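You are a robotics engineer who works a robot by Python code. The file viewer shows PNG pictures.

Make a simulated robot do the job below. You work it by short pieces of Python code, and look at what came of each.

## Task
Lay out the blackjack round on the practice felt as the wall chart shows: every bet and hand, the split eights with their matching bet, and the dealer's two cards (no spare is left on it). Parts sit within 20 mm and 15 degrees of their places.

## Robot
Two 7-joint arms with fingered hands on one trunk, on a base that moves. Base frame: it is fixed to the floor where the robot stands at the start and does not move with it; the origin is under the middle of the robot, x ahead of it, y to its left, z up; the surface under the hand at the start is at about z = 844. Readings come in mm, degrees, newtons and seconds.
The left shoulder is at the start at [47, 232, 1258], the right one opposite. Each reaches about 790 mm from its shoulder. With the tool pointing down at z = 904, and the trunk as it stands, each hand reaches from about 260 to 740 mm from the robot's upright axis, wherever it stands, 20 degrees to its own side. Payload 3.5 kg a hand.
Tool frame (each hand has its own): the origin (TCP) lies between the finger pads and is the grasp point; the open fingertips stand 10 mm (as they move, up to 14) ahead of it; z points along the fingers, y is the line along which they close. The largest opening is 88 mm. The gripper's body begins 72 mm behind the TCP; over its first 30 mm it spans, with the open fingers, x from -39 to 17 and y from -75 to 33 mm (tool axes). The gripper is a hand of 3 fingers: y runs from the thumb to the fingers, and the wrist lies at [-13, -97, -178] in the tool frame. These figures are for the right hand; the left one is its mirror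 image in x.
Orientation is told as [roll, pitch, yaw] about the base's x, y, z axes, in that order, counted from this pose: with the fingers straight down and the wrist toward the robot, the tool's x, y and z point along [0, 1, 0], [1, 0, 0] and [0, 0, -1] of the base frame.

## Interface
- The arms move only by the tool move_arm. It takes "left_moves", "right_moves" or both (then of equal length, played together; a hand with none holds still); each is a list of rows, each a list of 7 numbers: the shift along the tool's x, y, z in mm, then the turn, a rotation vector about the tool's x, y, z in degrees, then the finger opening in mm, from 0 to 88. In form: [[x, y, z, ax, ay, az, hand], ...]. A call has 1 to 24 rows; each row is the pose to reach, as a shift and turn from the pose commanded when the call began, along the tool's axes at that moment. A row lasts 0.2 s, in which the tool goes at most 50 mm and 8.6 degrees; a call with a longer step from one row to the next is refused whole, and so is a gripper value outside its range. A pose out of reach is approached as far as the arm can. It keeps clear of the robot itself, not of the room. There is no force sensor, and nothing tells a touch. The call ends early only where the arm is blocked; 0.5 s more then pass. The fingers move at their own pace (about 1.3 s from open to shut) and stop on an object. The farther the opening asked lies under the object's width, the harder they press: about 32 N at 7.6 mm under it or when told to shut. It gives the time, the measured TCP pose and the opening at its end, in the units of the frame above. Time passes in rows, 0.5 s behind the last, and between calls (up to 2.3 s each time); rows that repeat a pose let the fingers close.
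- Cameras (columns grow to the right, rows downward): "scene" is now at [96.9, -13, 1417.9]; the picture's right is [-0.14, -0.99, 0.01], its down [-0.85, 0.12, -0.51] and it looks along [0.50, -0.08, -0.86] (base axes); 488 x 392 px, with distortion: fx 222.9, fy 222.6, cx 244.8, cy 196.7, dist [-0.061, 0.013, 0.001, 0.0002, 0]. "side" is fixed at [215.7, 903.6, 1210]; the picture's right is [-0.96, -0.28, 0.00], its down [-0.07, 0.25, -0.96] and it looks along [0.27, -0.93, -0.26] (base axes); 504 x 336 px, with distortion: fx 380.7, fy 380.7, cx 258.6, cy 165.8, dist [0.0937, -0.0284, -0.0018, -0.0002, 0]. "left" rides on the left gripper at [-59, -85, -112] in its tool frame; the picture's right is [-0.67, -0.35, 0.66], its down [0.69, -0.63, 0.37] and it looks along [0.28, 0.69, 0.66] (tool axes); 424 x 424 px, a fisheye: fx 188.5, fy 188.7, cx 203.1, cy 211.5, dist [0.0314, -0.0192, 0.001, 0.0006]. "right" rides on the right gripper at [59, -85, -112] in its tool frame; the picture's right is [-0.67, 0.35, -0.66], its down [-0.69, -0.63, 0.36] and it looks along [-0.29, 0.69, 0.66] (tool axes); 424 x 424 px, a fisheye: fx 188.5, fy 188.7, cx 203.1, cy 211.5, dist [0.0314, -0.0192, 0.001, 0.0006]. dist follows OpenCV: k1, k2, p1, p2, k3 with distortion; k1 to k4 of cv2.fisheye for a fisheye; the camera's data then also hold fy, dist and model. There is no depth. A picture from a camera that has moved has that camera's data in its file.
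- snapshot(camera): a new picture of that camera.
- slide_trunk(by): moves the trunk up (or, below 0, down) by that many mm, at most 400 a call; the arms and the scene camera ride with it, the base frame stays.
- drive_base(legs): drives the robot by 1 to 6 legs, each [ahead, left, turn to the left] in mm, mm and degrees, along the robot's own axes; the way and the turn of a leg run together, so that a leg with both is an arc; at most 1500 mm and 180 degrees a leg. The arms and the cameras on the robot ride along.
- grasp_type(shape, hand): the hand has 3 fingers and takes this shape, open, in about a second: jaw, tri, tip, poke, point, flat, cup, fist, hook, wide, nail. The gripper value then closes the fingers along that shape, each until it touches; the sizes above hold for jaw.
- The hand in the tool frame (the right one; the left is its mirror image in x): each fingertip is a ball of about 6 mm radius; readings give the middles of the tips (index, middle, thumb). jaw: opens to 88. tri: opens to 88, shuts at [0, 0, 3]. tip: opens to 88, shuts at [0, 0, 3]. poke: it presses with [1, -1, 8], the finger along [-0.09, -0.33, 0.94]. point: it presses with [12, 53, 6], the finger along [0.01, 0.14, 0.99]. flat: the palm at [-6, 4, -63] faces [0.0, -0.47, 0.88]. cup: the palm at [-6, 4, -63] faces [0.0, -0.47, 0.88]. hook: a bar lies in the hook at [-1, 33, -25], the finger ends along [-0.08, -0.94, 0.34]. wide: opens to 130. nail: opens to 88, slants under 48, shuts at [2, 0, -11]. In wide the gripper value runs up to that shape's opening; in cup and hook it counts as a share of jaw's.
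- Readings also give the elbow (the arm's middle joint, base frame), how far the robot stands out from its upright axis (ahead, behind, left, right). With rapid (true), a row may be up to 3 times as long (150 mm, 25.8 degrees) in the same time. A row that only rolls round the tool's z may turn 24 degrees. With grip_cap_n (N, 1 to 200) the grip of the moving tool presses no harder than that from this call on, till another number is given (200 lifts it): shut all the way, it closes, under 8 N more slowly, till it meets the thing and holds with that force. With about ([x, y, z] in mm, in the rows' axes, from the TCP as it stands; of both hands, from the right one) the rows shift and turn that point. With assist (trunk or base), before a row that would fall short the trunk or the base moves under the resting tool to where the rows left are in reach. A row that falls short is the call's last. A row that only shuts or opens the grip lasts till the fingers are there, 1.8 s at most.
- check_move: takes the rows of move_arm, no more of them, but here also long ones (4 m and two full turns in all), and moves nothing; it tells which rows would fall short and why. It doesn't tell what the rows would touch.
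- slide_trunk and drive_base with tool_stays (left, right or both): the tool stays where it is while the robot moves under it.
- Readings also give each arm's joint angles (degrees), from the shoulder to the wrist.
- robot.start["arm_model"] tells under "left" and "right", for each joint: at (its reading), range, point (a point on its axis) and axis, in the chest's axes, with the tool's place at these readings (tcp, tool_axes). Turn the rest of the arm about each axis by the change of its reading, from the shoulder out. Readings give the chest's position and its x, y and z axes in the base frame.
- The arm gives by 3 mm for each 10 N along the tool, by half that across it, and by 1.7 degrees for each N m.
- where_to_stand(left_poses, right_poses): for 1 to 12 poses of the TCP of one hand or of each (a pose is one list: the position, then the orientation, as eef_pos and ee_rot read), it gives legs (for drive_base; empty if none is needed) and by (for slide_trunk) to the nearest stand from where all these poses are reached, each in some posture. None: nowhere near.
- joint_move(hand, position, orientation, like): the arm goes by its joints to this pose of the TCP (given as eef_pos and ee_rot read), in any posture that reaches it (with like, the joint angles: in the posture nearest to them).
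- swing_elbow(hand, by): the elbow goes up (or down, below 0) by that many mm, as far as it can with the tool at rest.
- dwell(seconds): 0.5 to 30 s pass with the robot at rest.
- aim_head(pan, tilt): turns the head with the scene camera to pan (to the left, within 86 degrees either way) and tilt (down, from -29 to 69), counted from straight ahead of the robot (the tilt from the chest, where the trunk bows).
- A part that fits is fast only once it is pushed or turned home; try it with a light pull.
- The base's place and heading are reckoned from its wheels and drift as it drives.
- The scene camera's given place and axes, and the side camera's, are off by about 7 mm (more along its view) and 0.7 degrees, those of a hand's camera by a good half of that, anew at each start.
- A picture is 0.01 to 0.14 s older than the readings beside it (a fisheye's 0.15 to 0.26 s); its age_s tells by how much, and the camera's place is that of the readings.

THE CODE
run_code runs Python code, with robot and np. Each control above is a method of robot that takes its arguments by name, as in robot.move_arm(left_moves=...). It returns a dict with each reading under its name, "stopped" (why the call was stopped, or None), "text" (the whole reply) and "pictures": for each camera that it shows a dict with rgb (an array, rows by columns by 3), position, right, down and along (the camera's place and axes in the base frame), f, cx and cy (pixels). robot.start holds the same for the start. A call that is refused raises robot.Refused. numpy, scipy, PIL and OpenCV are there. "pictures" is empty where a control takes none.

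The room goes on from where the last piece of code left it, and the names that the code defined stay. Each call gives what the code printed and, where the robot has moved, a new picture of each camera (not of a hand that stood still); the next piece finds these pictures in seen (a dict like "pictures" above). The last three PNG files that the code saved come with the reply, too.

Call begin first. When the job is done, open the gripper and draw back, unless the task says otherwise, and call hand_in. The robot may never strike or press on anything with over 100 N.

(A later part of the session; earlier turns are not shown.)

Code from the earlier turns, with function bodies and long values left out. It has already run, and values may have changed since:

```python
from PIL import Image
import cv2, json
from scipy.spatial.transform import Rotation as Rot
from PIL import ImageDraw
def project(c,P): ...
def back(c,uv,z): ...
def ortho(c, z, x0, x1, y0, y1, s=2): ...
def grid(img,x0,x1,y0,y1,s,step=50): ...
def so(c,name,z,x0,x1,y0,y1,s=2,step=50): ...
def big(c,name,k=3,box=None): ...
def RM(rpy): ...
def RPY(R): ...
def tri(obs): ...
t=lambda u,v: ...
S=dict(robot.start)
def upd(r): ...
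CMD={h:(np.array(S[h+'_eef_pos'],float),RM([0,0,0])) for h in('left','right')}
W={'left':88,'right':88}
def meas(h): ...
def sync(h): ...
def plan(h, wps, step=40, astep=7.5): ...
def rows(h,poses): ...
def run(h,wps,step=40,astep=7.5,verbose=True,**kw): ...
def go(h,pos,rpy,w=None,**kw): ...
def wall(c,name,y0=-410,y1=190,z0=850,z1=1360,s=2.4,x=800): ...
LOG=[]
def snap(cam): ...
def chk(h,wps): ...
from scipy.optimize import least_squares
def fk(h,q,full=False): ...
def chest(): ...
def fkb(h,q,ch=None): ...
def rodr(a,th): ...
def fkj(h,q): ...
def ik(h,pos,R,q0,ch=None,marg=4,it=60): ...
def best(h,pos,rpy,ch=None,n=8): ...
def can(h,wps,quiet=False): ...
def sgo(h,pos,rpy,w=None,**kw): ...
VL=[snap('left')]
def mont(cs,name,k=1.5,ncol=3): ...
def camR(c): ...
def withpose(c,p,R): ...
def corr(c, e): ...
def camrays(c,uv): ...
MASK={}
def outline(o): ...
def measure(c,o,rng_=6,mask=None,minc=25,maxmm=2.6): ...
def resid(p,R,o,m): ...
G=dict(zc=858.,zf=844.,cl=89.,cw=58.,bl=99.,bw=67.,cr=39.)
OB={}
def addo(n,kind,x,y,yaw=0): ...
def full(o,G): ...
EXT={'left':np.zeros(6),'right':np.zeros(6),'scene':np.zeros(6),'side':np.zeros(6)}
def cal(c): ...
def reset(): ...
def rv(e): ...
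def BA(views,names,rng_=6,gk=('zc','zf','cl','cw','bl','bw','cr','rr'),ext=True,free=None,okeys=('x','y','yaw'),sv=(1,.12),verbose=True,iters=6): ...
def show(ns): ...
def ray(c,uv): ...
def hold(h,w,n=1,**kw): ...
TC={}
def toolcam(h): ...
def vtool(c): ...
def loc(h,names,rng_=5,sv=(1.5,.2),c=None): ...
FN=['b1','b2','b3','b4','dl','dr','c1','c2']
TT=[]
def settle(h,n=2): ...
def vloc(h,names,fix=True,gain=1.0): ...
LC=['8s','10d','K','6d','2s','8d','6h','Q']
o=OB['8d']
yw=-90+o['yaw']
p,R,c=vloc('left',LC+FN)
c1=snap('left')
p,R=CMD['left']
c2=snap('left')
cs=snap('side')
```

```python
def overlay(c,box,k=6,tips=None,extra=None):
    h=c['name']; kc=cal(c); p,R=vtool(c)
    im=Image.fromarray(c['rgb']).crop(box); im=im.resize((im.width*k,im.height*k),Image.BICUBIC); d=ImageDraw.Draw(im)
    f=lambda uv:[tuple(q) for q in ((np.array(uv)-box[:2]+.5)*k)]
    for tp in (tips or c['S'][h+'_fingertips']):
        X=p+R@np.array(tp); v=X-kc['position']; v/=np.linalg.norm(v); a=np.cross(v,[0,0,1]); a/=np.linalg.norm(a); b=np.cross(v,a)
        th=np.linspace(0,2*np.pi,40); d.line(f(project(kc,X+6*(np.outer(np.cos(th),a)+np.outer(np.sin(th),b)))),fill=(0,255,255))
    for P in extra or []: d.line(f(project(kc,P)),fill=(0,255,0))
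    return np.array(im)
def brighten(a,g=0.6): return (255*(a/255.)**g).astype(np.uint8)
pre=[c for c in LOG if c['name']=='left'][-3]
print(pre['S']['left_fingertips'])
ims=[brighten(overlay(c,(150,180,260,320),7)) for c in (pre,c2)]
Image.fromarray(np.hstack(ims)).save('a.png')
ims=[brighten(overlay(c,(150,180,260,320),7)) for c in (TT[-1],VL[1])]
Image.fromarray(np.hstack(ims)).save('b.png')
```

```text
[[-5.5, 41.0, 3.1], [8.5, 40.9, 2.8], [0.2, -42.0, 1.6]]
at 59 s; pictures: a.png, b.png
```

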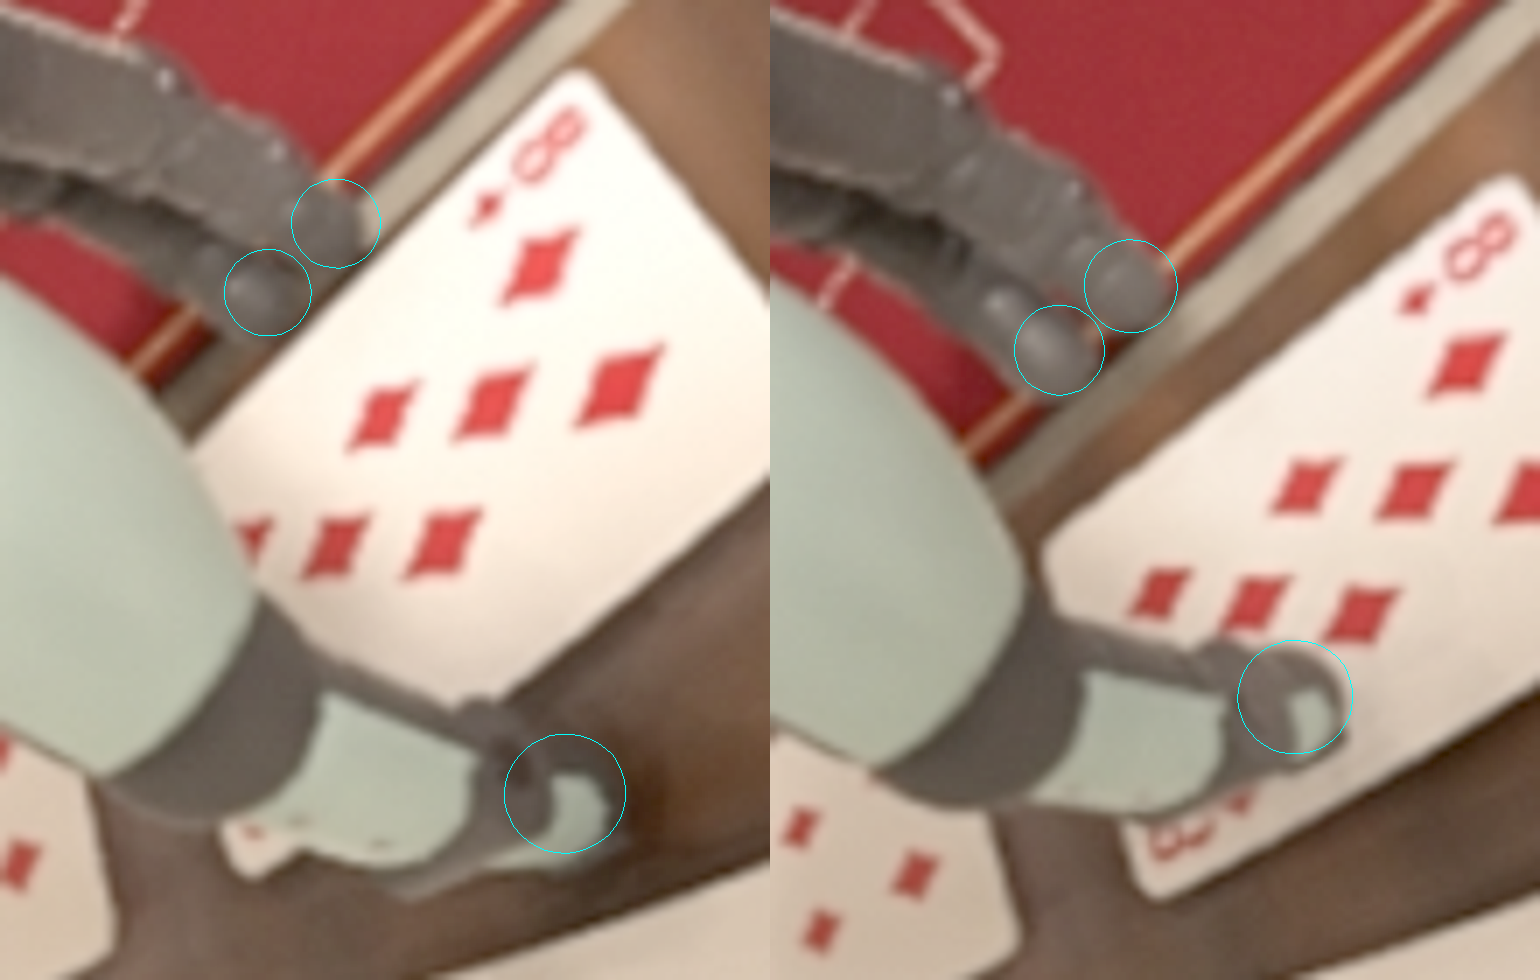

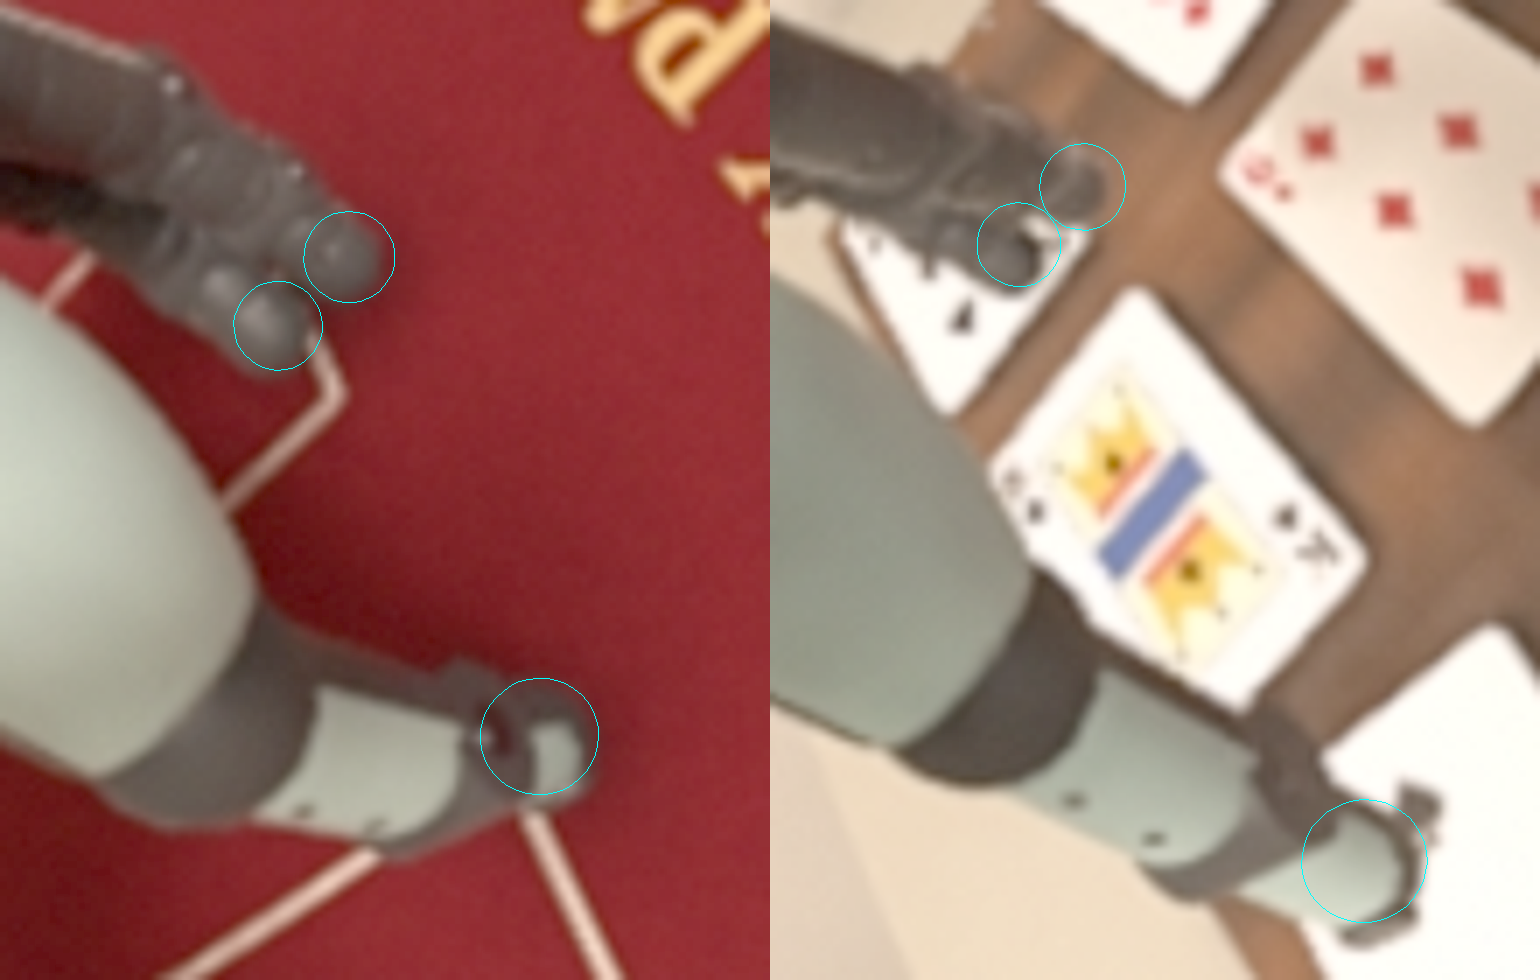

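```python
go('left',[424,283,1000],[0,0,-70],57,verbose=False)
r=sgo('left',[330,400,1080],[0,0,10],57)
r=sgo('left',[320,620,1120],[0,0,15],57)
settle('left'); cs=snap('side')
uv=project(cs,S['left_eef_pos']); print(uv)
big(cs,'a.png',3)
```

```text
left at [330.4, 397.9, 1081.2] [0.4, 0.1, 10.5] w 56.8 err [ 0.4 -2.1  1.2] t 63.3
   q [-35.0, 79.6, 88.1, 118.4, 131.7, -114.5, 60.3] elbow [14.4, 438.6, 1083.4]
left at [321.5, 619.6, 1122.8] [0.4, 0.1, 15.4] w 56.8 err [ 1.5 -0.4  2.8] t 65.4
   q [-24.6, 93.1, 82.9, 59.8, 124.1, -120.2, 21.7] elbow [75.8, 438.8, 1120.8]
[229.94621736 170.66774461]
at 66 s; pictures: scene, left, side, a.png
```

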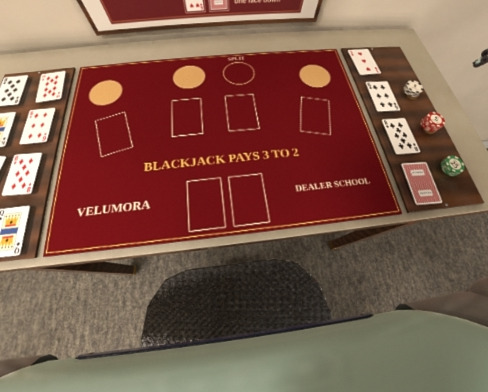

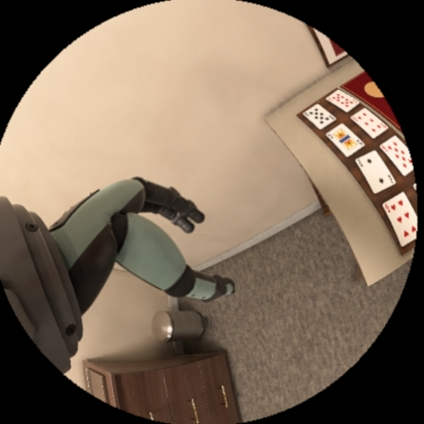

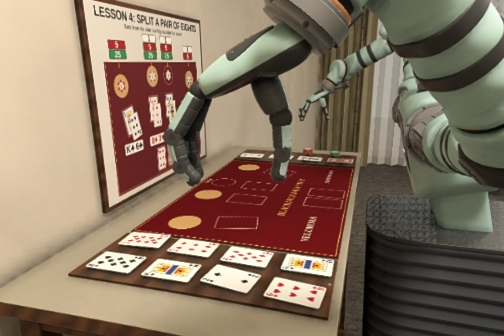

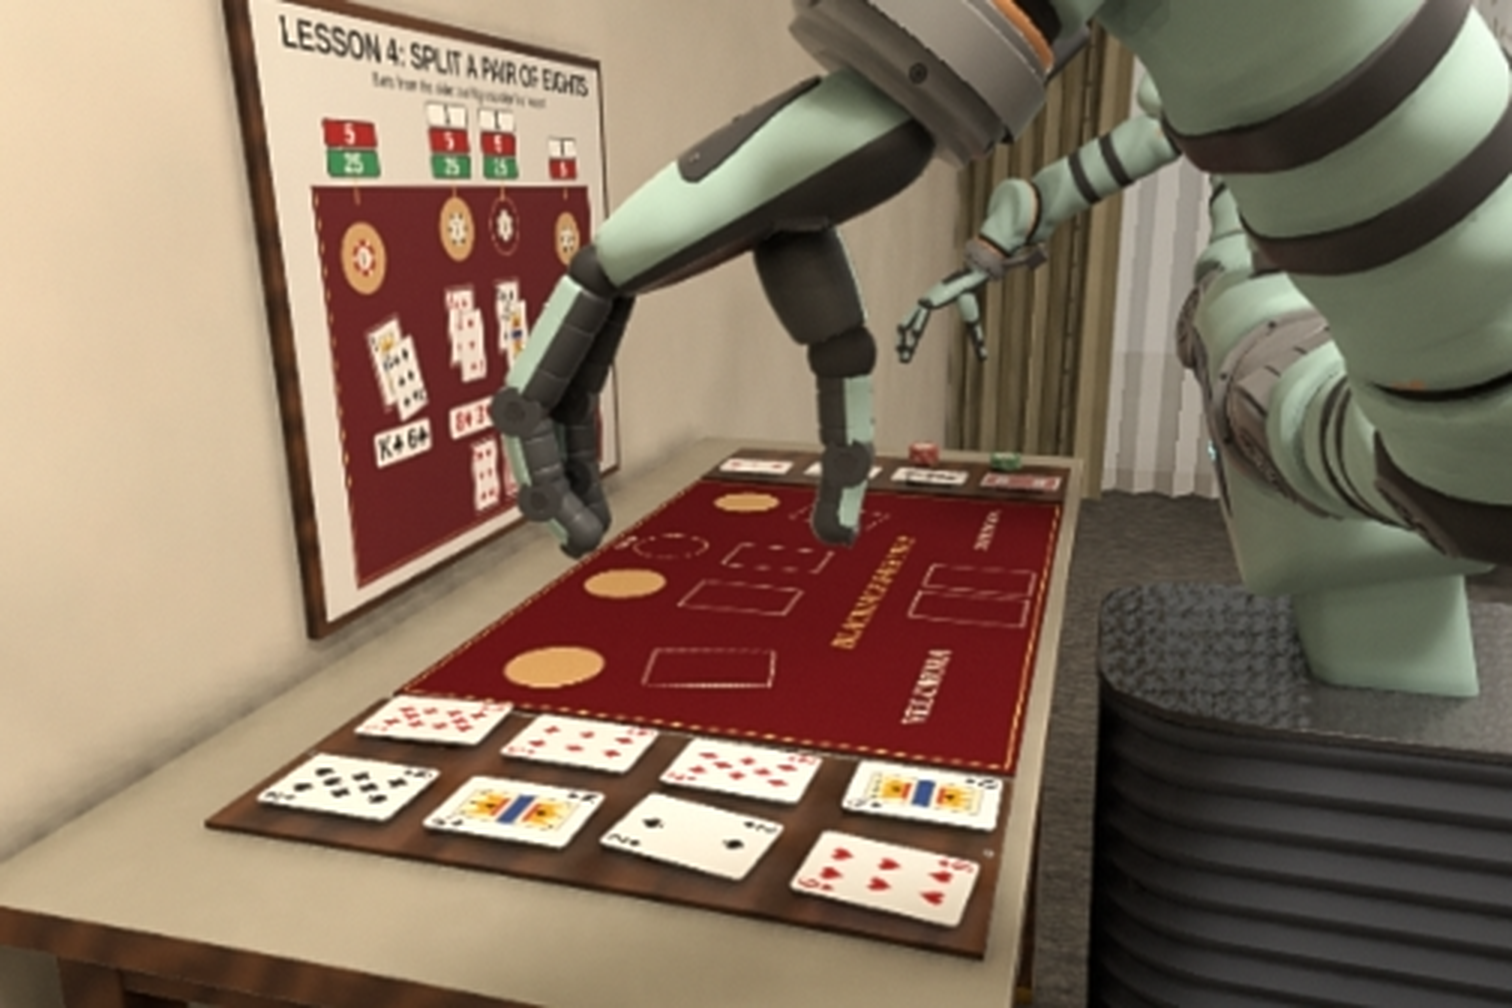

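```python
ims=[]
for sh in('jaw','tri','tip','nail','wide'):
    upd(robot.grasp_type(shape=sh,hand='left'))
    for w in(57,39):
        hold('left',w,4); cs=snap('side'); print(sh,w,S['left_width'],S['left_fingertips'])
        im=Image.fromarray(brighten(cs['rgb'][80:210,150:310],0.7)).resize((480,390),Image.BICUBIC); ImageDraw.Draw(im).text((5,5),f'{sh} {w}',fill=(0,0,255)); ims.append(np.array(im))
mont(ims,'a.png',1,4)
```

```text
jaw 57 58.2 [[-4.9, 33.5, 3.5], [8.9, 34.0, 4.1], [0.2, -35.4, 3.1]]
jaw 39 39.8 [[-4.5, 25.6, 2.9], [8.9, 26.3, 3.0], [0.0, -26.2, 2.3]]
tri 57 57.1 [[-6.8, 34.1, 2.8], [6.6, 35.2, 2.9], [0.0, -35.3, 2.4]]
tri 39 38.5 [[-6.5, 25.2, 2.9], [6.9, 25.6, 3.0], [-0.5, -26.1, 3.1]]
tip 57 57.2 [[0.4, 34.8, 2.8], [6.6, -2.5, -38.6], [0.0, -34.2, 3.1]]
tip 39 39.2 [[-0.6, 23.9, 2.9], [7.1, -3.3, -40.0], [-0.3, -26.1, 1.9]]
nail 57 56.8 [[-1.1, 34.3, -4.5], [7.1, -3.3, -40.0], [0.0, -34.5, -6.0]]
nail 39 38.9 [[-1.4, 24.2, -10.6], [7.1, -3.3, -40.0], [-0.2, -26.2, -11.5]]
wide 57 57.6 [[-4.9, 34.4, 3.6], [9.2, 34.7, 3.3], [0.2, -35.3, 3.6]]
wide 39 38.0 [[-4.8, 25.9, 4.4], [9.3, 26.0, 2.8], [0.0, -25.5, 3.5]]
at 88 s; pictures: scene, left, side, a.png
```

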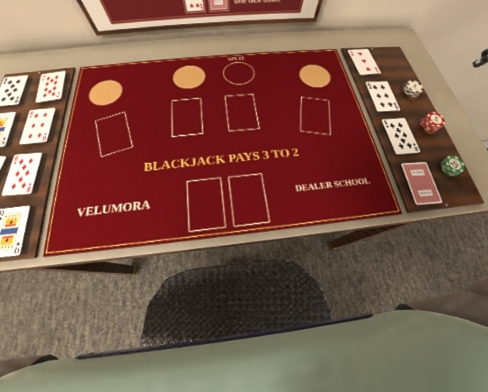

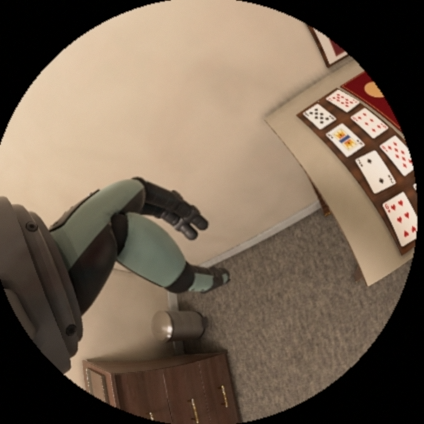

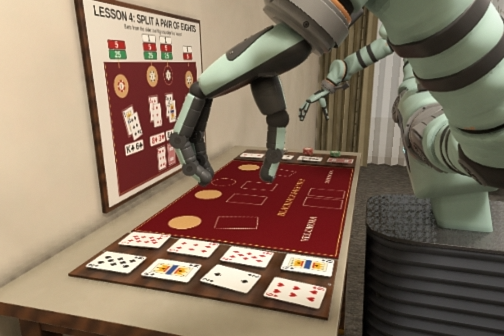

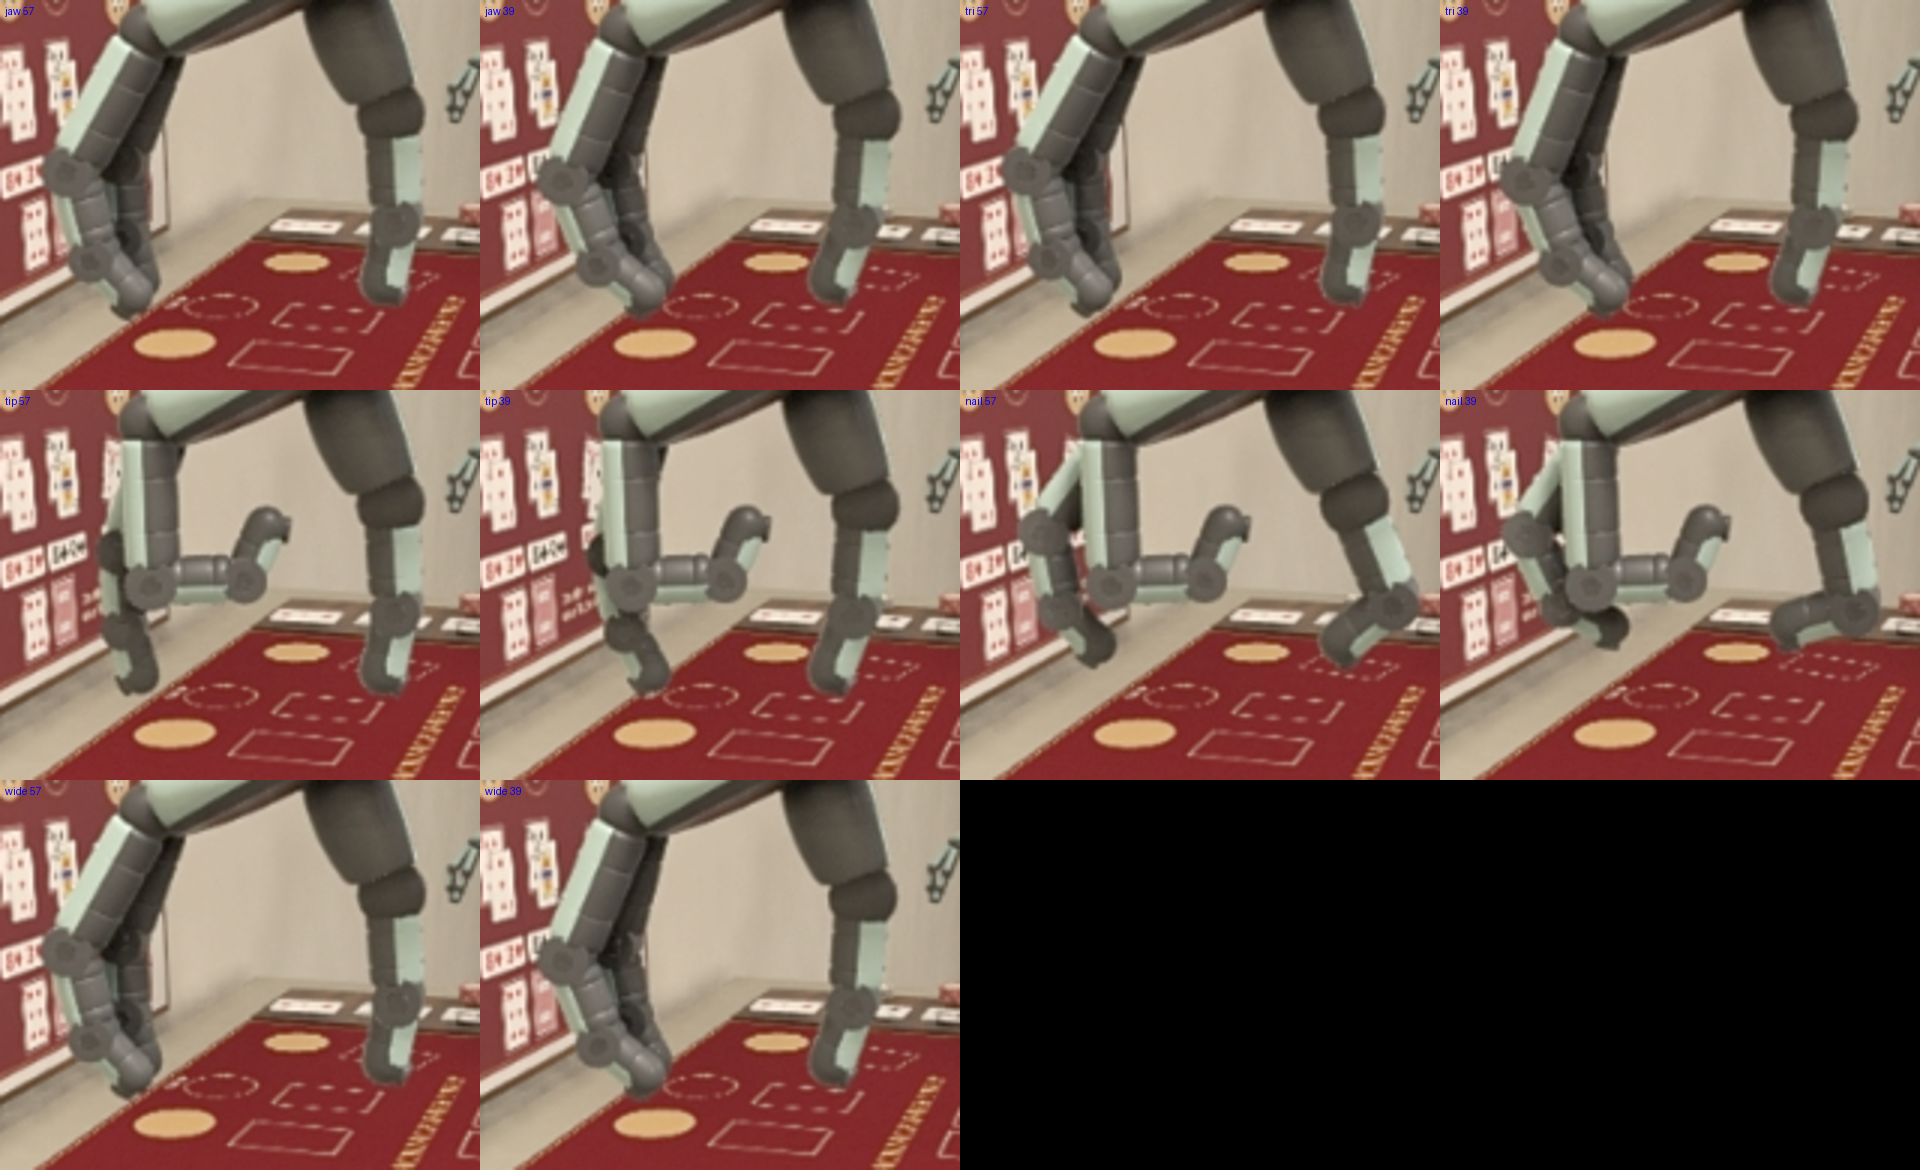

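```python
upd(robot.grasp_type(shape='tri',hand='left')); W['left']=88
p,R,_=loc('left',[n for n in LC if n!='8d']+FN,c=c1); print('tool',p,RPY(R),c1['S']['left_fingertips'])
def pips(c,box,thr=0.6,red=True):
    a=c['rgb'].astype(float); s=np.clip((a[...,0]-a[...,1])/(a[...,0]+1),0,1)
    m=np.zeros(a.shape[:2],np.uint8); m[box[1]:box[3],box[0]:box[2]]=1
    n,lab,st,cen=cv2.connectedComponentsWithStats(((s>0.45)&(a[...,0]>140)&(m>0)).astype(np.uint8))
    return [(np.round(cen[i],1),st[i,4]) for i in range(1,n) if st[i,4]>12]
print(pips(c1,(170,170,270,265))); print(pips(pre,(170,185,270,265)))
```

```text
tool [424.39655321 282.8922059  858.34440344] [  0.157519    -0.47076563 -87.10189184] [[-4.7, 28.2, 2.5], [8.6, 29.4, 2.9], [-0.3, -27.2, 3.0]]
[(array([228.9, 173. ]), np.int32(26)), (array([212.5, 183.7]), np.int32(14)), (array([215.5, 187.2]), np.int32(16)), (array([203.5, 194.9]), np.int32(17)), (array([215.2, 206.7]), np.int32(88)), (array([231.8, 228. ]), np.int32(98)), (array([189.9, 228.2]), np.int32(71)), (array([209.9, 228.5]), np.int32(89)), (array([185.9, 246.8]), np.int32(51)), (array([204.9, 248.8]), np.int32(77))]
[(array([207.9, 193.6]), np.int32(77)), (array([226.6, 217.7]), np.int32(58)), (array([237.9, 234.9]), np.int32(76)), (array([220. , 237.1]), np.int32(59)), (array([204. , 239.3]), np.int32(45)), (array([212.9, 257.1]), np.int32(60)), (array([197.7, 257.2]), np.int32(43))]
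at 89 s; pictures: scene, left, side
```

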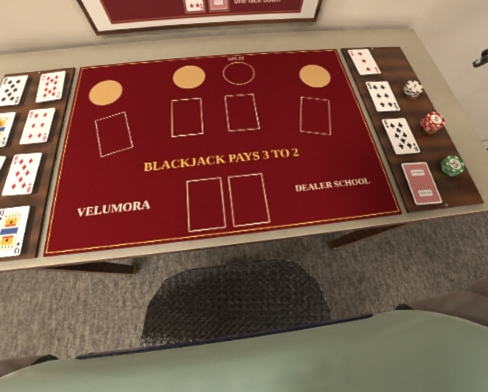

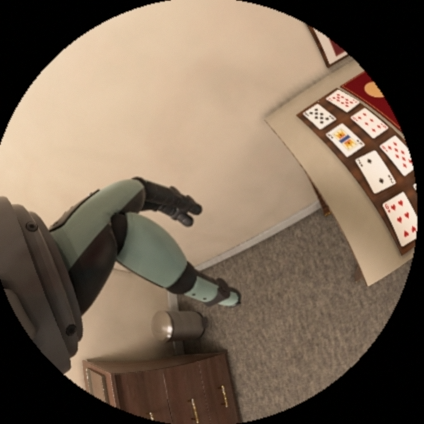

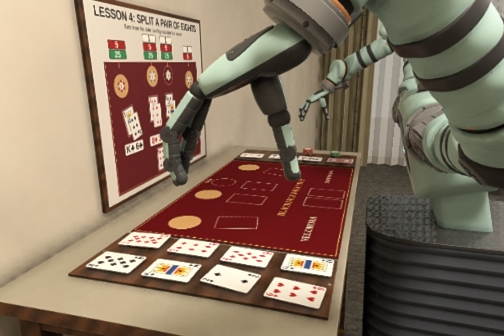

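```python
A=[(226.6,217.7),(237.9,234.9),(220,237.1),(204,239.3),(212.9,257.1)]
B=[(215.2,206.7),(231.8,228.),(209.9,228.5),(189.9,228.2),(204.9,248.8)]
X=back(cal(pre),A,G['zc']); cen=np.array([424.2,283.4,G['zc']]); print(np.round(X-cen,1))
k1=cal(c1)
f=lambda v:(project(k1,(X-cen)@rv(v[3:]).T+cen+v[:3])-B).ravel()
s_=least_squares(f,[0,0,5,-15,0,0]); print(np.round(s_.x,1),np.round(s_.fun,2))
E=np.array([[0,28.8,0],[0,-28.8,0]])@rv([0,0,3]).T@rv(s_.x[3:]).T+cen+s_.x[:3]; print('thumb edge, finger edge',np.round(E,1))
print('tips',np.round([p+R@np.array(t_) for t_ in c1['S']['left_fingertips']],1))
```

```text
[[-26.1 -11.1   0. ]
 [-27.2   8.2   0. ]
 [-13.5  -0.8   0. ]
 [  0.6  -9.7   0. ]
 [ -0.7   9.6   0. ]]
[ -2.3  -3.1  13.9 -32.5  -0.2  -5.8] [-0.01 -0.05 -0.06  0.2   0.13 -0.34 -0.04  0.22 -0.02 -0.03]
thumb edge, finger edge [[423.2 304.5 855.8]
 [420.6 256.  886.7]]
tips [[421.1 254.5 856.1]
 [434.5 253.9 855.7]
 [422.7 310.  855.1]]
at 89 s; pictures: none, as the robot has not moved
```

```python
def cardfit(c,x,y,z,yaw,roll=0,pitch=0,rng_=5,mask=None,pr=(5,5,5,8,8,8)):
    k=cal(c); Rc=camR(k); v0=np.array([x,y,z,roll,pitch,yaw],float); v=v0.copy()
    o=dict(kind='card',x=0,y=0,z=0,yaw=0,l=G['cl'],w=G['cw'])
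    def rel(v):
        M=Rot.from_euler('xyz',v[3:],degrees=True).as_matrix(); return M.T@(k['position']-v[:3]),M.T@Rc
    for rr in(rng_,3,2):
        m=measure(withpose(k,*rel(v)),o,rr,mask=mask)
        if m is None: return None,0
        for it in range(5):
            r0=resid(*rel(v),o,m); J=np.array([(resid(*rel(v+np.eye(6)[j]*.01),o,m)-r0)/.01 for j in range(6)]).T
            w=1/(1+(r0/max(.3,2*.5**it))**2)/.3**2; P=np.diag(1/np.array(pr,float)**2)
            v=v-np.linalg.solve(J.T@(J*w[:,None])+P,J.T@(w*r0)+P@(v-v0))
    return v,int((np.abs(r0)<.5).sum())
def remeasure(h,n,others):
    p,R,c=vloc(h,[k for k in others if k!=n]); o=OB[n]
    v,k=cardfit(c,o['x'],o['y'],G['zc'],o['yaw'],rng_=8); print('  card',n,np.round(v,1),k); return v,k,c
sgo('left',[380,400,1050],[0,0,-20],70)
sgo('left',[450,300,940],[0,0,-60],70)
sgo('left',[450,283,900],[0,0,-90],70)
v,k,c=remeasure('left','8d',LC+FN)
so(cal(c),'a.png',G['zc'],360,490,230,340,6,10)
```

```text
left at [379.3, 398.4, 1050.8] [0.4, 0.2, -19.8] w 71.5 err [-0.7 -1.6  0.8] t 90.6
   q [-21.6, 83.2, 68.0, 106.0, 137.4, -105.5, 22.9] elbow [52.8, 443.3, 1067.8]
left at [452.3, 298.7, 939.6] [-0.1, 0.3, -59.5] w 71.5 err [ 2.3 -1.3 -0.4] t 92.3
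   q [7.3, 94.3, 13.0, 103.3, 144.7, -81.7, -23.5] elbow [129.1, 442.1, 1093.0]
left at [452.0, 281.3, 898.1] [-0.4, 0.3, -89.6] w 71.5 err [ 2.  -1.7 -1.9] t 93.6
   q [31.8, 84.9, -10.6, 96.2, 153.9, -103.8, -39.7] elbow [179.4, 433.4, 1047.2]
  vis [451.  282.1 900.4] [ -0.34   0.09 -89.56] d [ 1.  -0.9  0.4] [0.1 0.3 0.4] n 234 read [451.3, 282.9, 899.1] w 71.5
  card 8d [421.9 289.4 857.2  -0.2   0.3  -2.3] 32
at 95 s; pictures: scene, left, side, a.png
```

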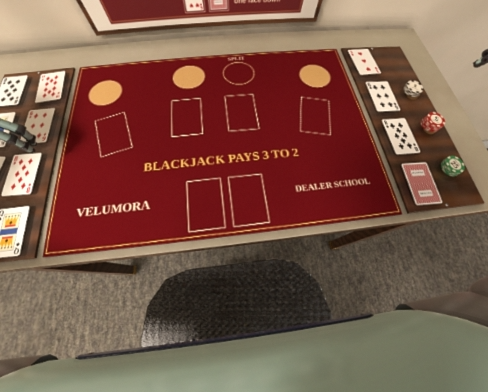

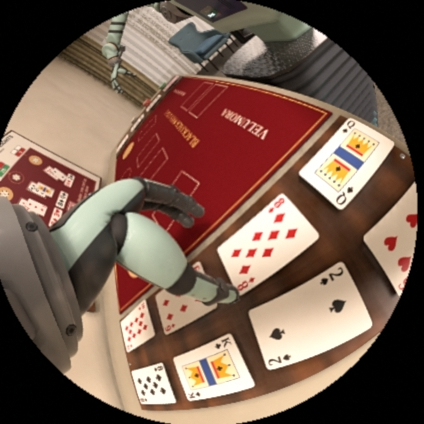

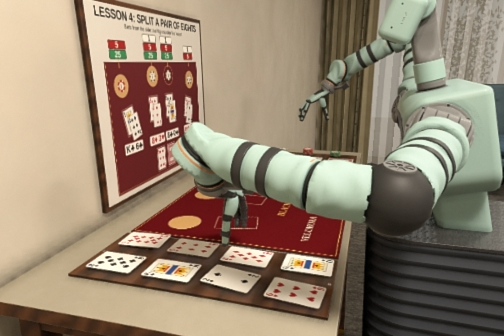

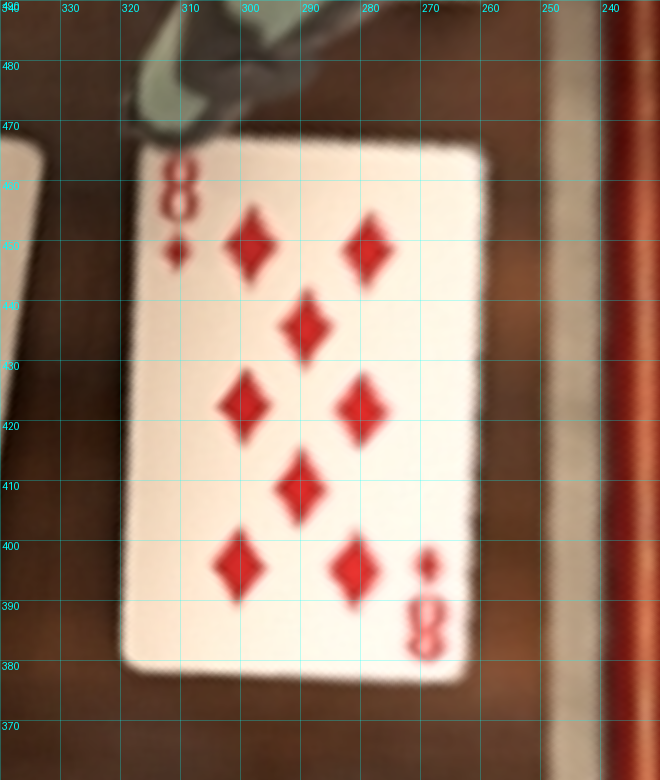

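```python
OB['8d'].update(x=421.9,y=289.4,yaw=-2.3); o=OB['8d']; yw=-90+o['yaw']; OT=[n for n in LC if n!='8d']+FN
tg=np.array([o['x']-1.2,o['y'],857.2])
go('left',[tg[0],tg[1],900],[0,0,yw],65,verbose=False)
go('left',[tg[0],tg[1],873],[0,0,yw],65,step=15,verbose=False); vloc('left',OT)
go('left',tg,[0,0,yw],65,step=6,verbose=False); p,R,c=vloc('left',OT)
def cf(c,v):
    v2,k=cardfit(c,v[0],v[1],v[2],v[5],v[3],v[4]); print('  card',np.round(v2,1),k,'w',S[c['name']+'_width'],S[c['name']+'_fingertips']); return v2
v=cf(c,[o['x'],o['y'],G['zc'],0,0,o['yaw']]); SEQ=[c]
hold('left',60,2,grip_cap_n=1); p,R,c=vloc('left',OT,fix=False); v=cf(c,v); SEQ.append(c)
mont([c['rgb'][170:330,140:300] for c in SEQ],'a.png',5,2)
```

```text
vis [420.4 290.4 873.4] [  0.16   0.14 -92.63] d [-0.3  1.   0.4] [ 0.1 -0.2 -0.3] n 195 read [422.6, 290.8, 873.3] w 64.3
  vis [420.  290.3 856.8] [  0.19  -0.03 -92.1 ] d [-0.7  0.9 -0.4] [-0.  -0.2  0.2] n 182 read [420.4, 289.8, 856.5] w 63.8
  card [421.9 289.5 857.4  -0.1   0.5  -2.4] 15 w 63.8 [[-8.9, 37.9, 4.2], [6.8, 38.7, 2.7], [-0.2, -38.7, 2.6]]
  vis [420.  290.2 856.7] [  0.21   0.01 -92.11] d [ 0.  -0.1 -0.1] [ 0. -0. -0.] n 182 read [420.4, 289.6, 856.9] w 59.4
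  card [421.8 289.5 857.4  -0.2   0.2  -2.2] 15 w 59.4 [[-7.0, 35.8, 3.8], [6.2, 34.9, 4.5], [0.5, -37.0, 1.1]]
at 100 s; pictures: scene, left, side, a.png
```

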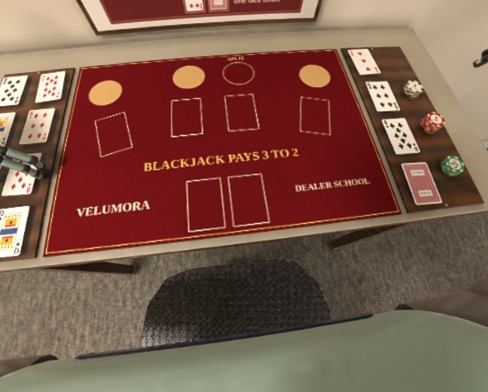

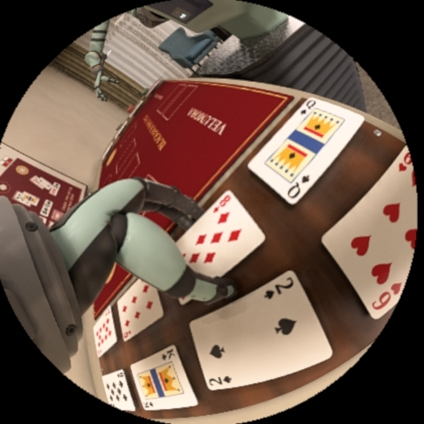

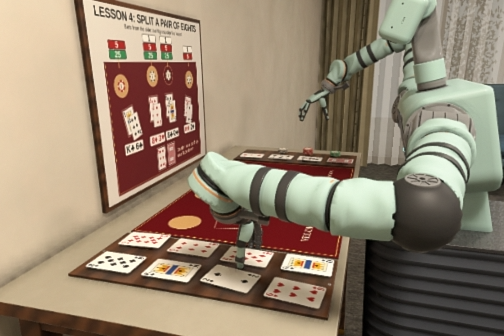

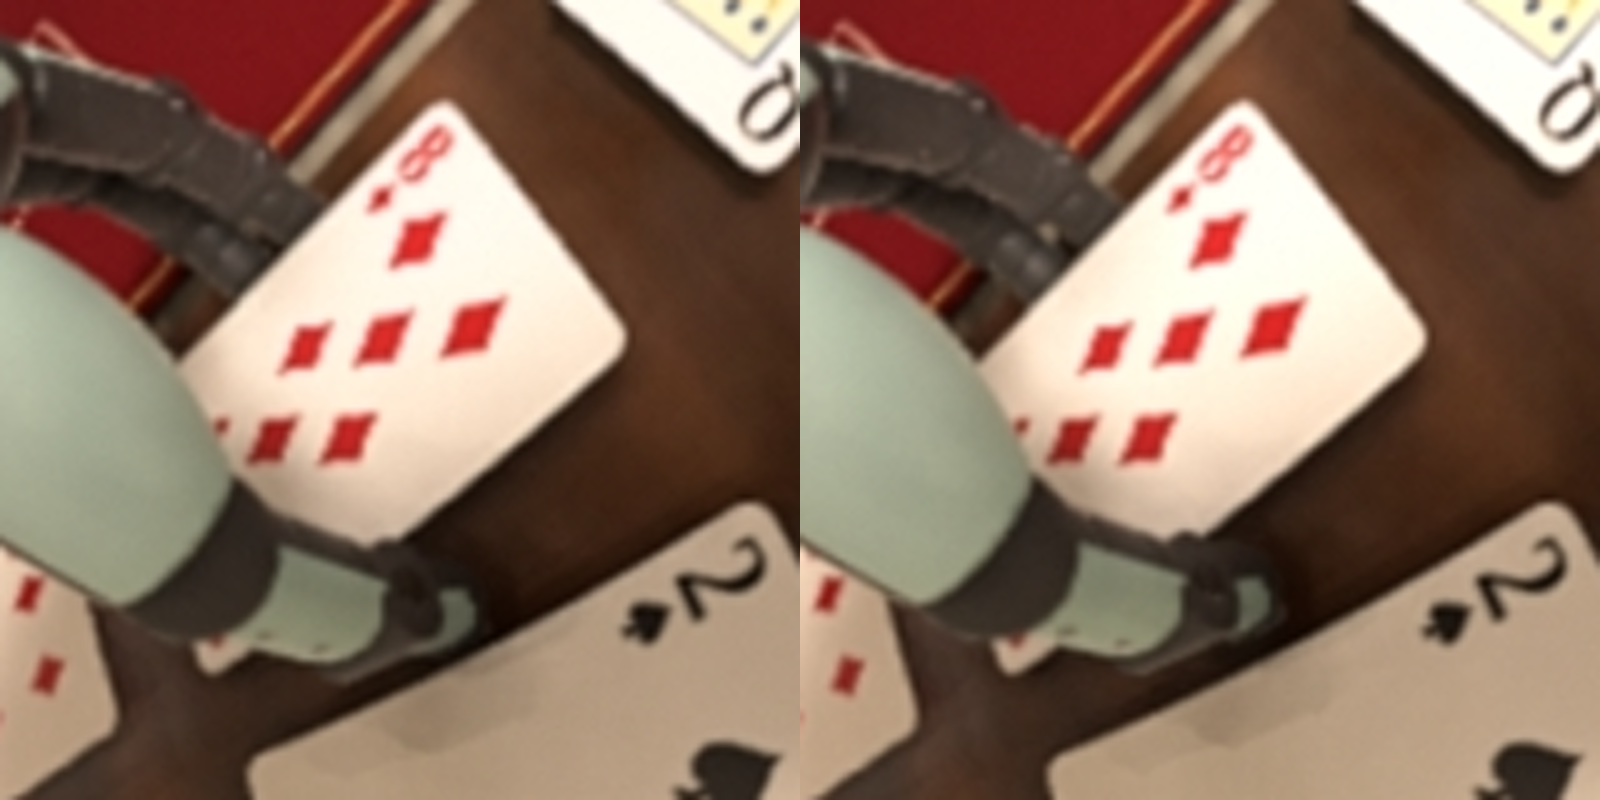

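```python
hold('left',56.5,2); p,R,c=vloc('left',OT,fix=False); v=cf(c,v); SEQ=[c]
p,R,c=vloc('left',OT,fix=False); v=cf(c,v); SEQ.append(c)
mont([c['rgb'][170:330,140:300] for c in SEQ],'a.png',5,2)
```

```text
vis [420.  290.  857.1] [  0.25  -0.05 -92.1 ] d [ 0.  -0.3  0.3] [-0.  -0.1  0. ] n 181 read [420.4, 289.6, 856.7] w 57.6
  card [421.9 289.6 857.5   0.2   0.   -2.2] 15 w 57.6 [[-6.9, 34.8, 3.3], [7.1, 35.4, 2.6], [0.0, -35.7, 3.8]]
  vis [420.  290.3 856.9] [  0.2    0.01 -92.1 ] d [0.  0.  0.1] [ 0. -0. -0.] n 182 read [420.4, 289.8, 856.7] w 56.7
  card [421.9 290.6 857.4  -0.1   0.   -1.5] 15 w 56.7 [[-7.3, 34.1, 4.2], [7.6, 34.0, 3.0], [0.0, -35.7, 3.8]]
at 103 s; pictures: scene, side, a.png
```

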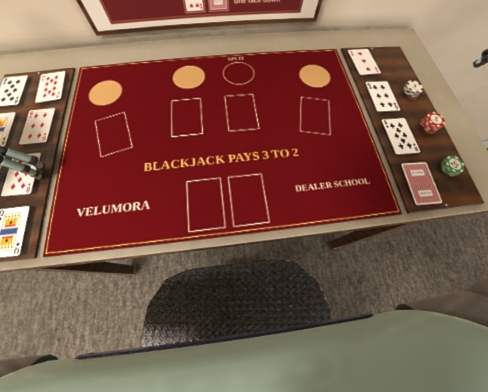

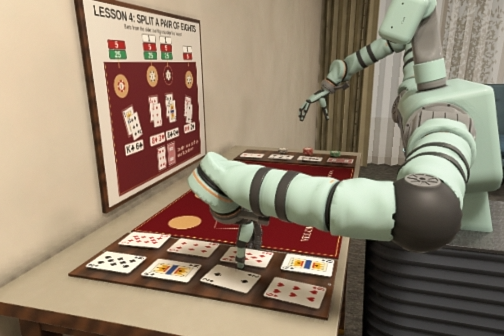

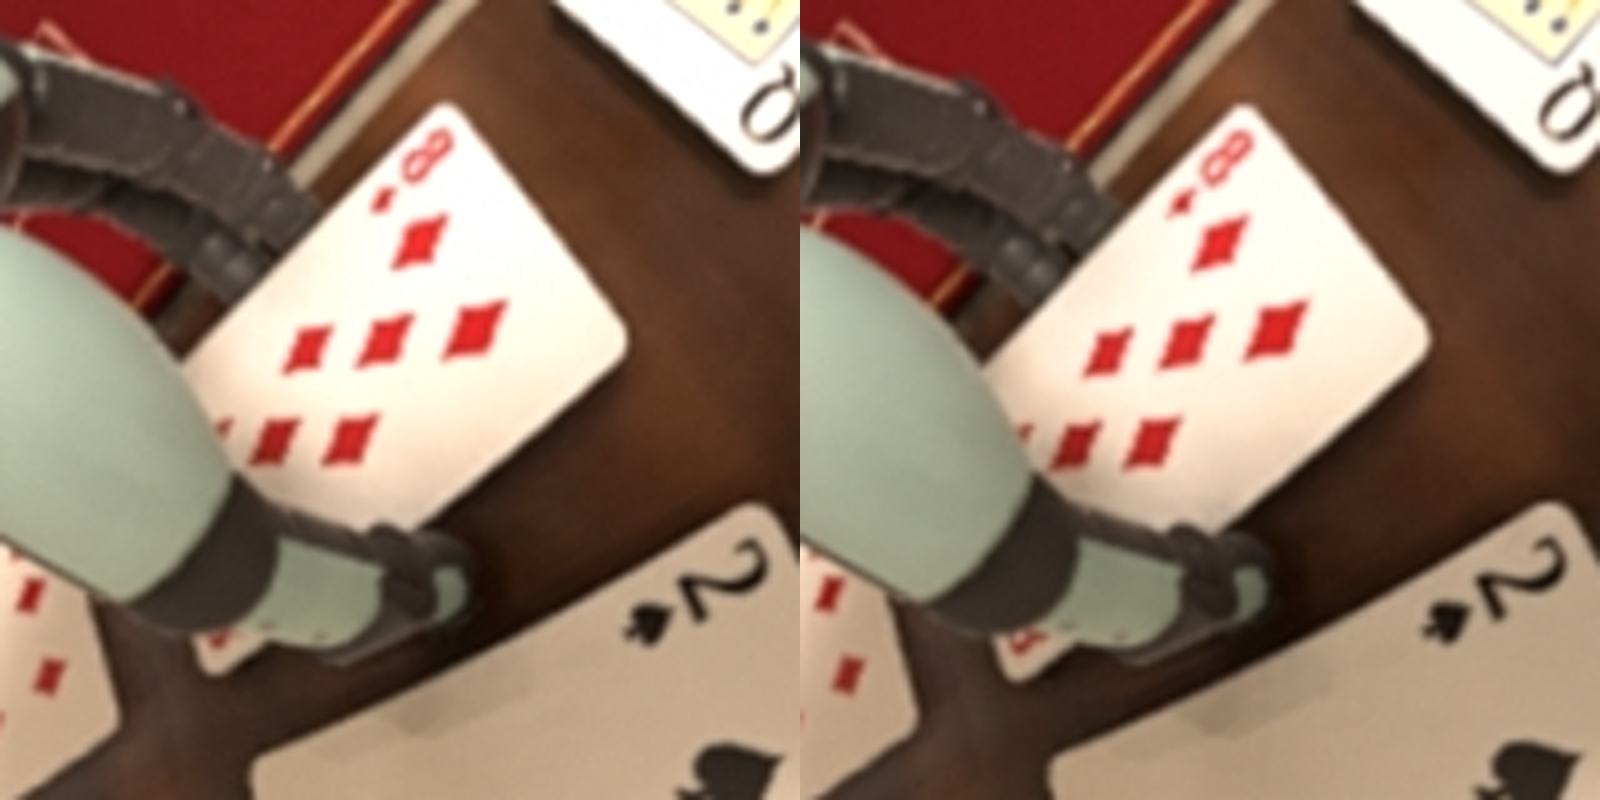

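```python
hold('left',53.4,2); SEQ=[]
for i in range(3):
    p,R,c=vloc('left',OT,fix=False); v=cf(c,v); SEQ.append(c)
mont([c['rgb'][170:330,140:300] for c in SEQ],'a.png',4,3)
```

```text
vis [420.  290.1 856.7] [  0.2    0.02 -92.11] d [ 0.  -0.2 -0.1] [ 0. -0. -0.] n 182 read [420.4, 289.6, 856.4] w 54.4
  card [421.8 290.2 856.6   6.4  -1.5  -1.7] 15 w 54.4 [[-7.0, 33.3, 3.8], [7.6, 34.0, 3.0], [-0.1, -32.9, 2.2]]
  vis [420.  290.2 856.7] [  0.19   0.02 -92.12] d [ 0.  -0.1 -0.1] [ 0.1 -0.  -0. ] n 182 read [420.4, 289.7, 856.4] w 53.3
  card [421.6 289.8 857.4   5.3  -0.9  -2.1] 14 w 53.3 [[-7.0, 33.3, 3.8], [7.8, 32.1, 3.1], [-0.1, -32.9, 2.2]]
  vis [420.  290.2 856.7] [  0.18   0.02 -92.11] d [ 0.  -0.  -0.1] [ 0.1  0.  -0. ] n 182 read [420.4, 289.7, 856.4] w 52.6
  card [421.4 289.2 858.3   3.9  -0.7  -2.5] 14 w 52.6 [[-7.0, 33.3, 3.8], [7.8, 32.1, 3.1], [0.0, -31.5, 3.4]]
at 105 s; pictures: scene, left, side, a.png
```

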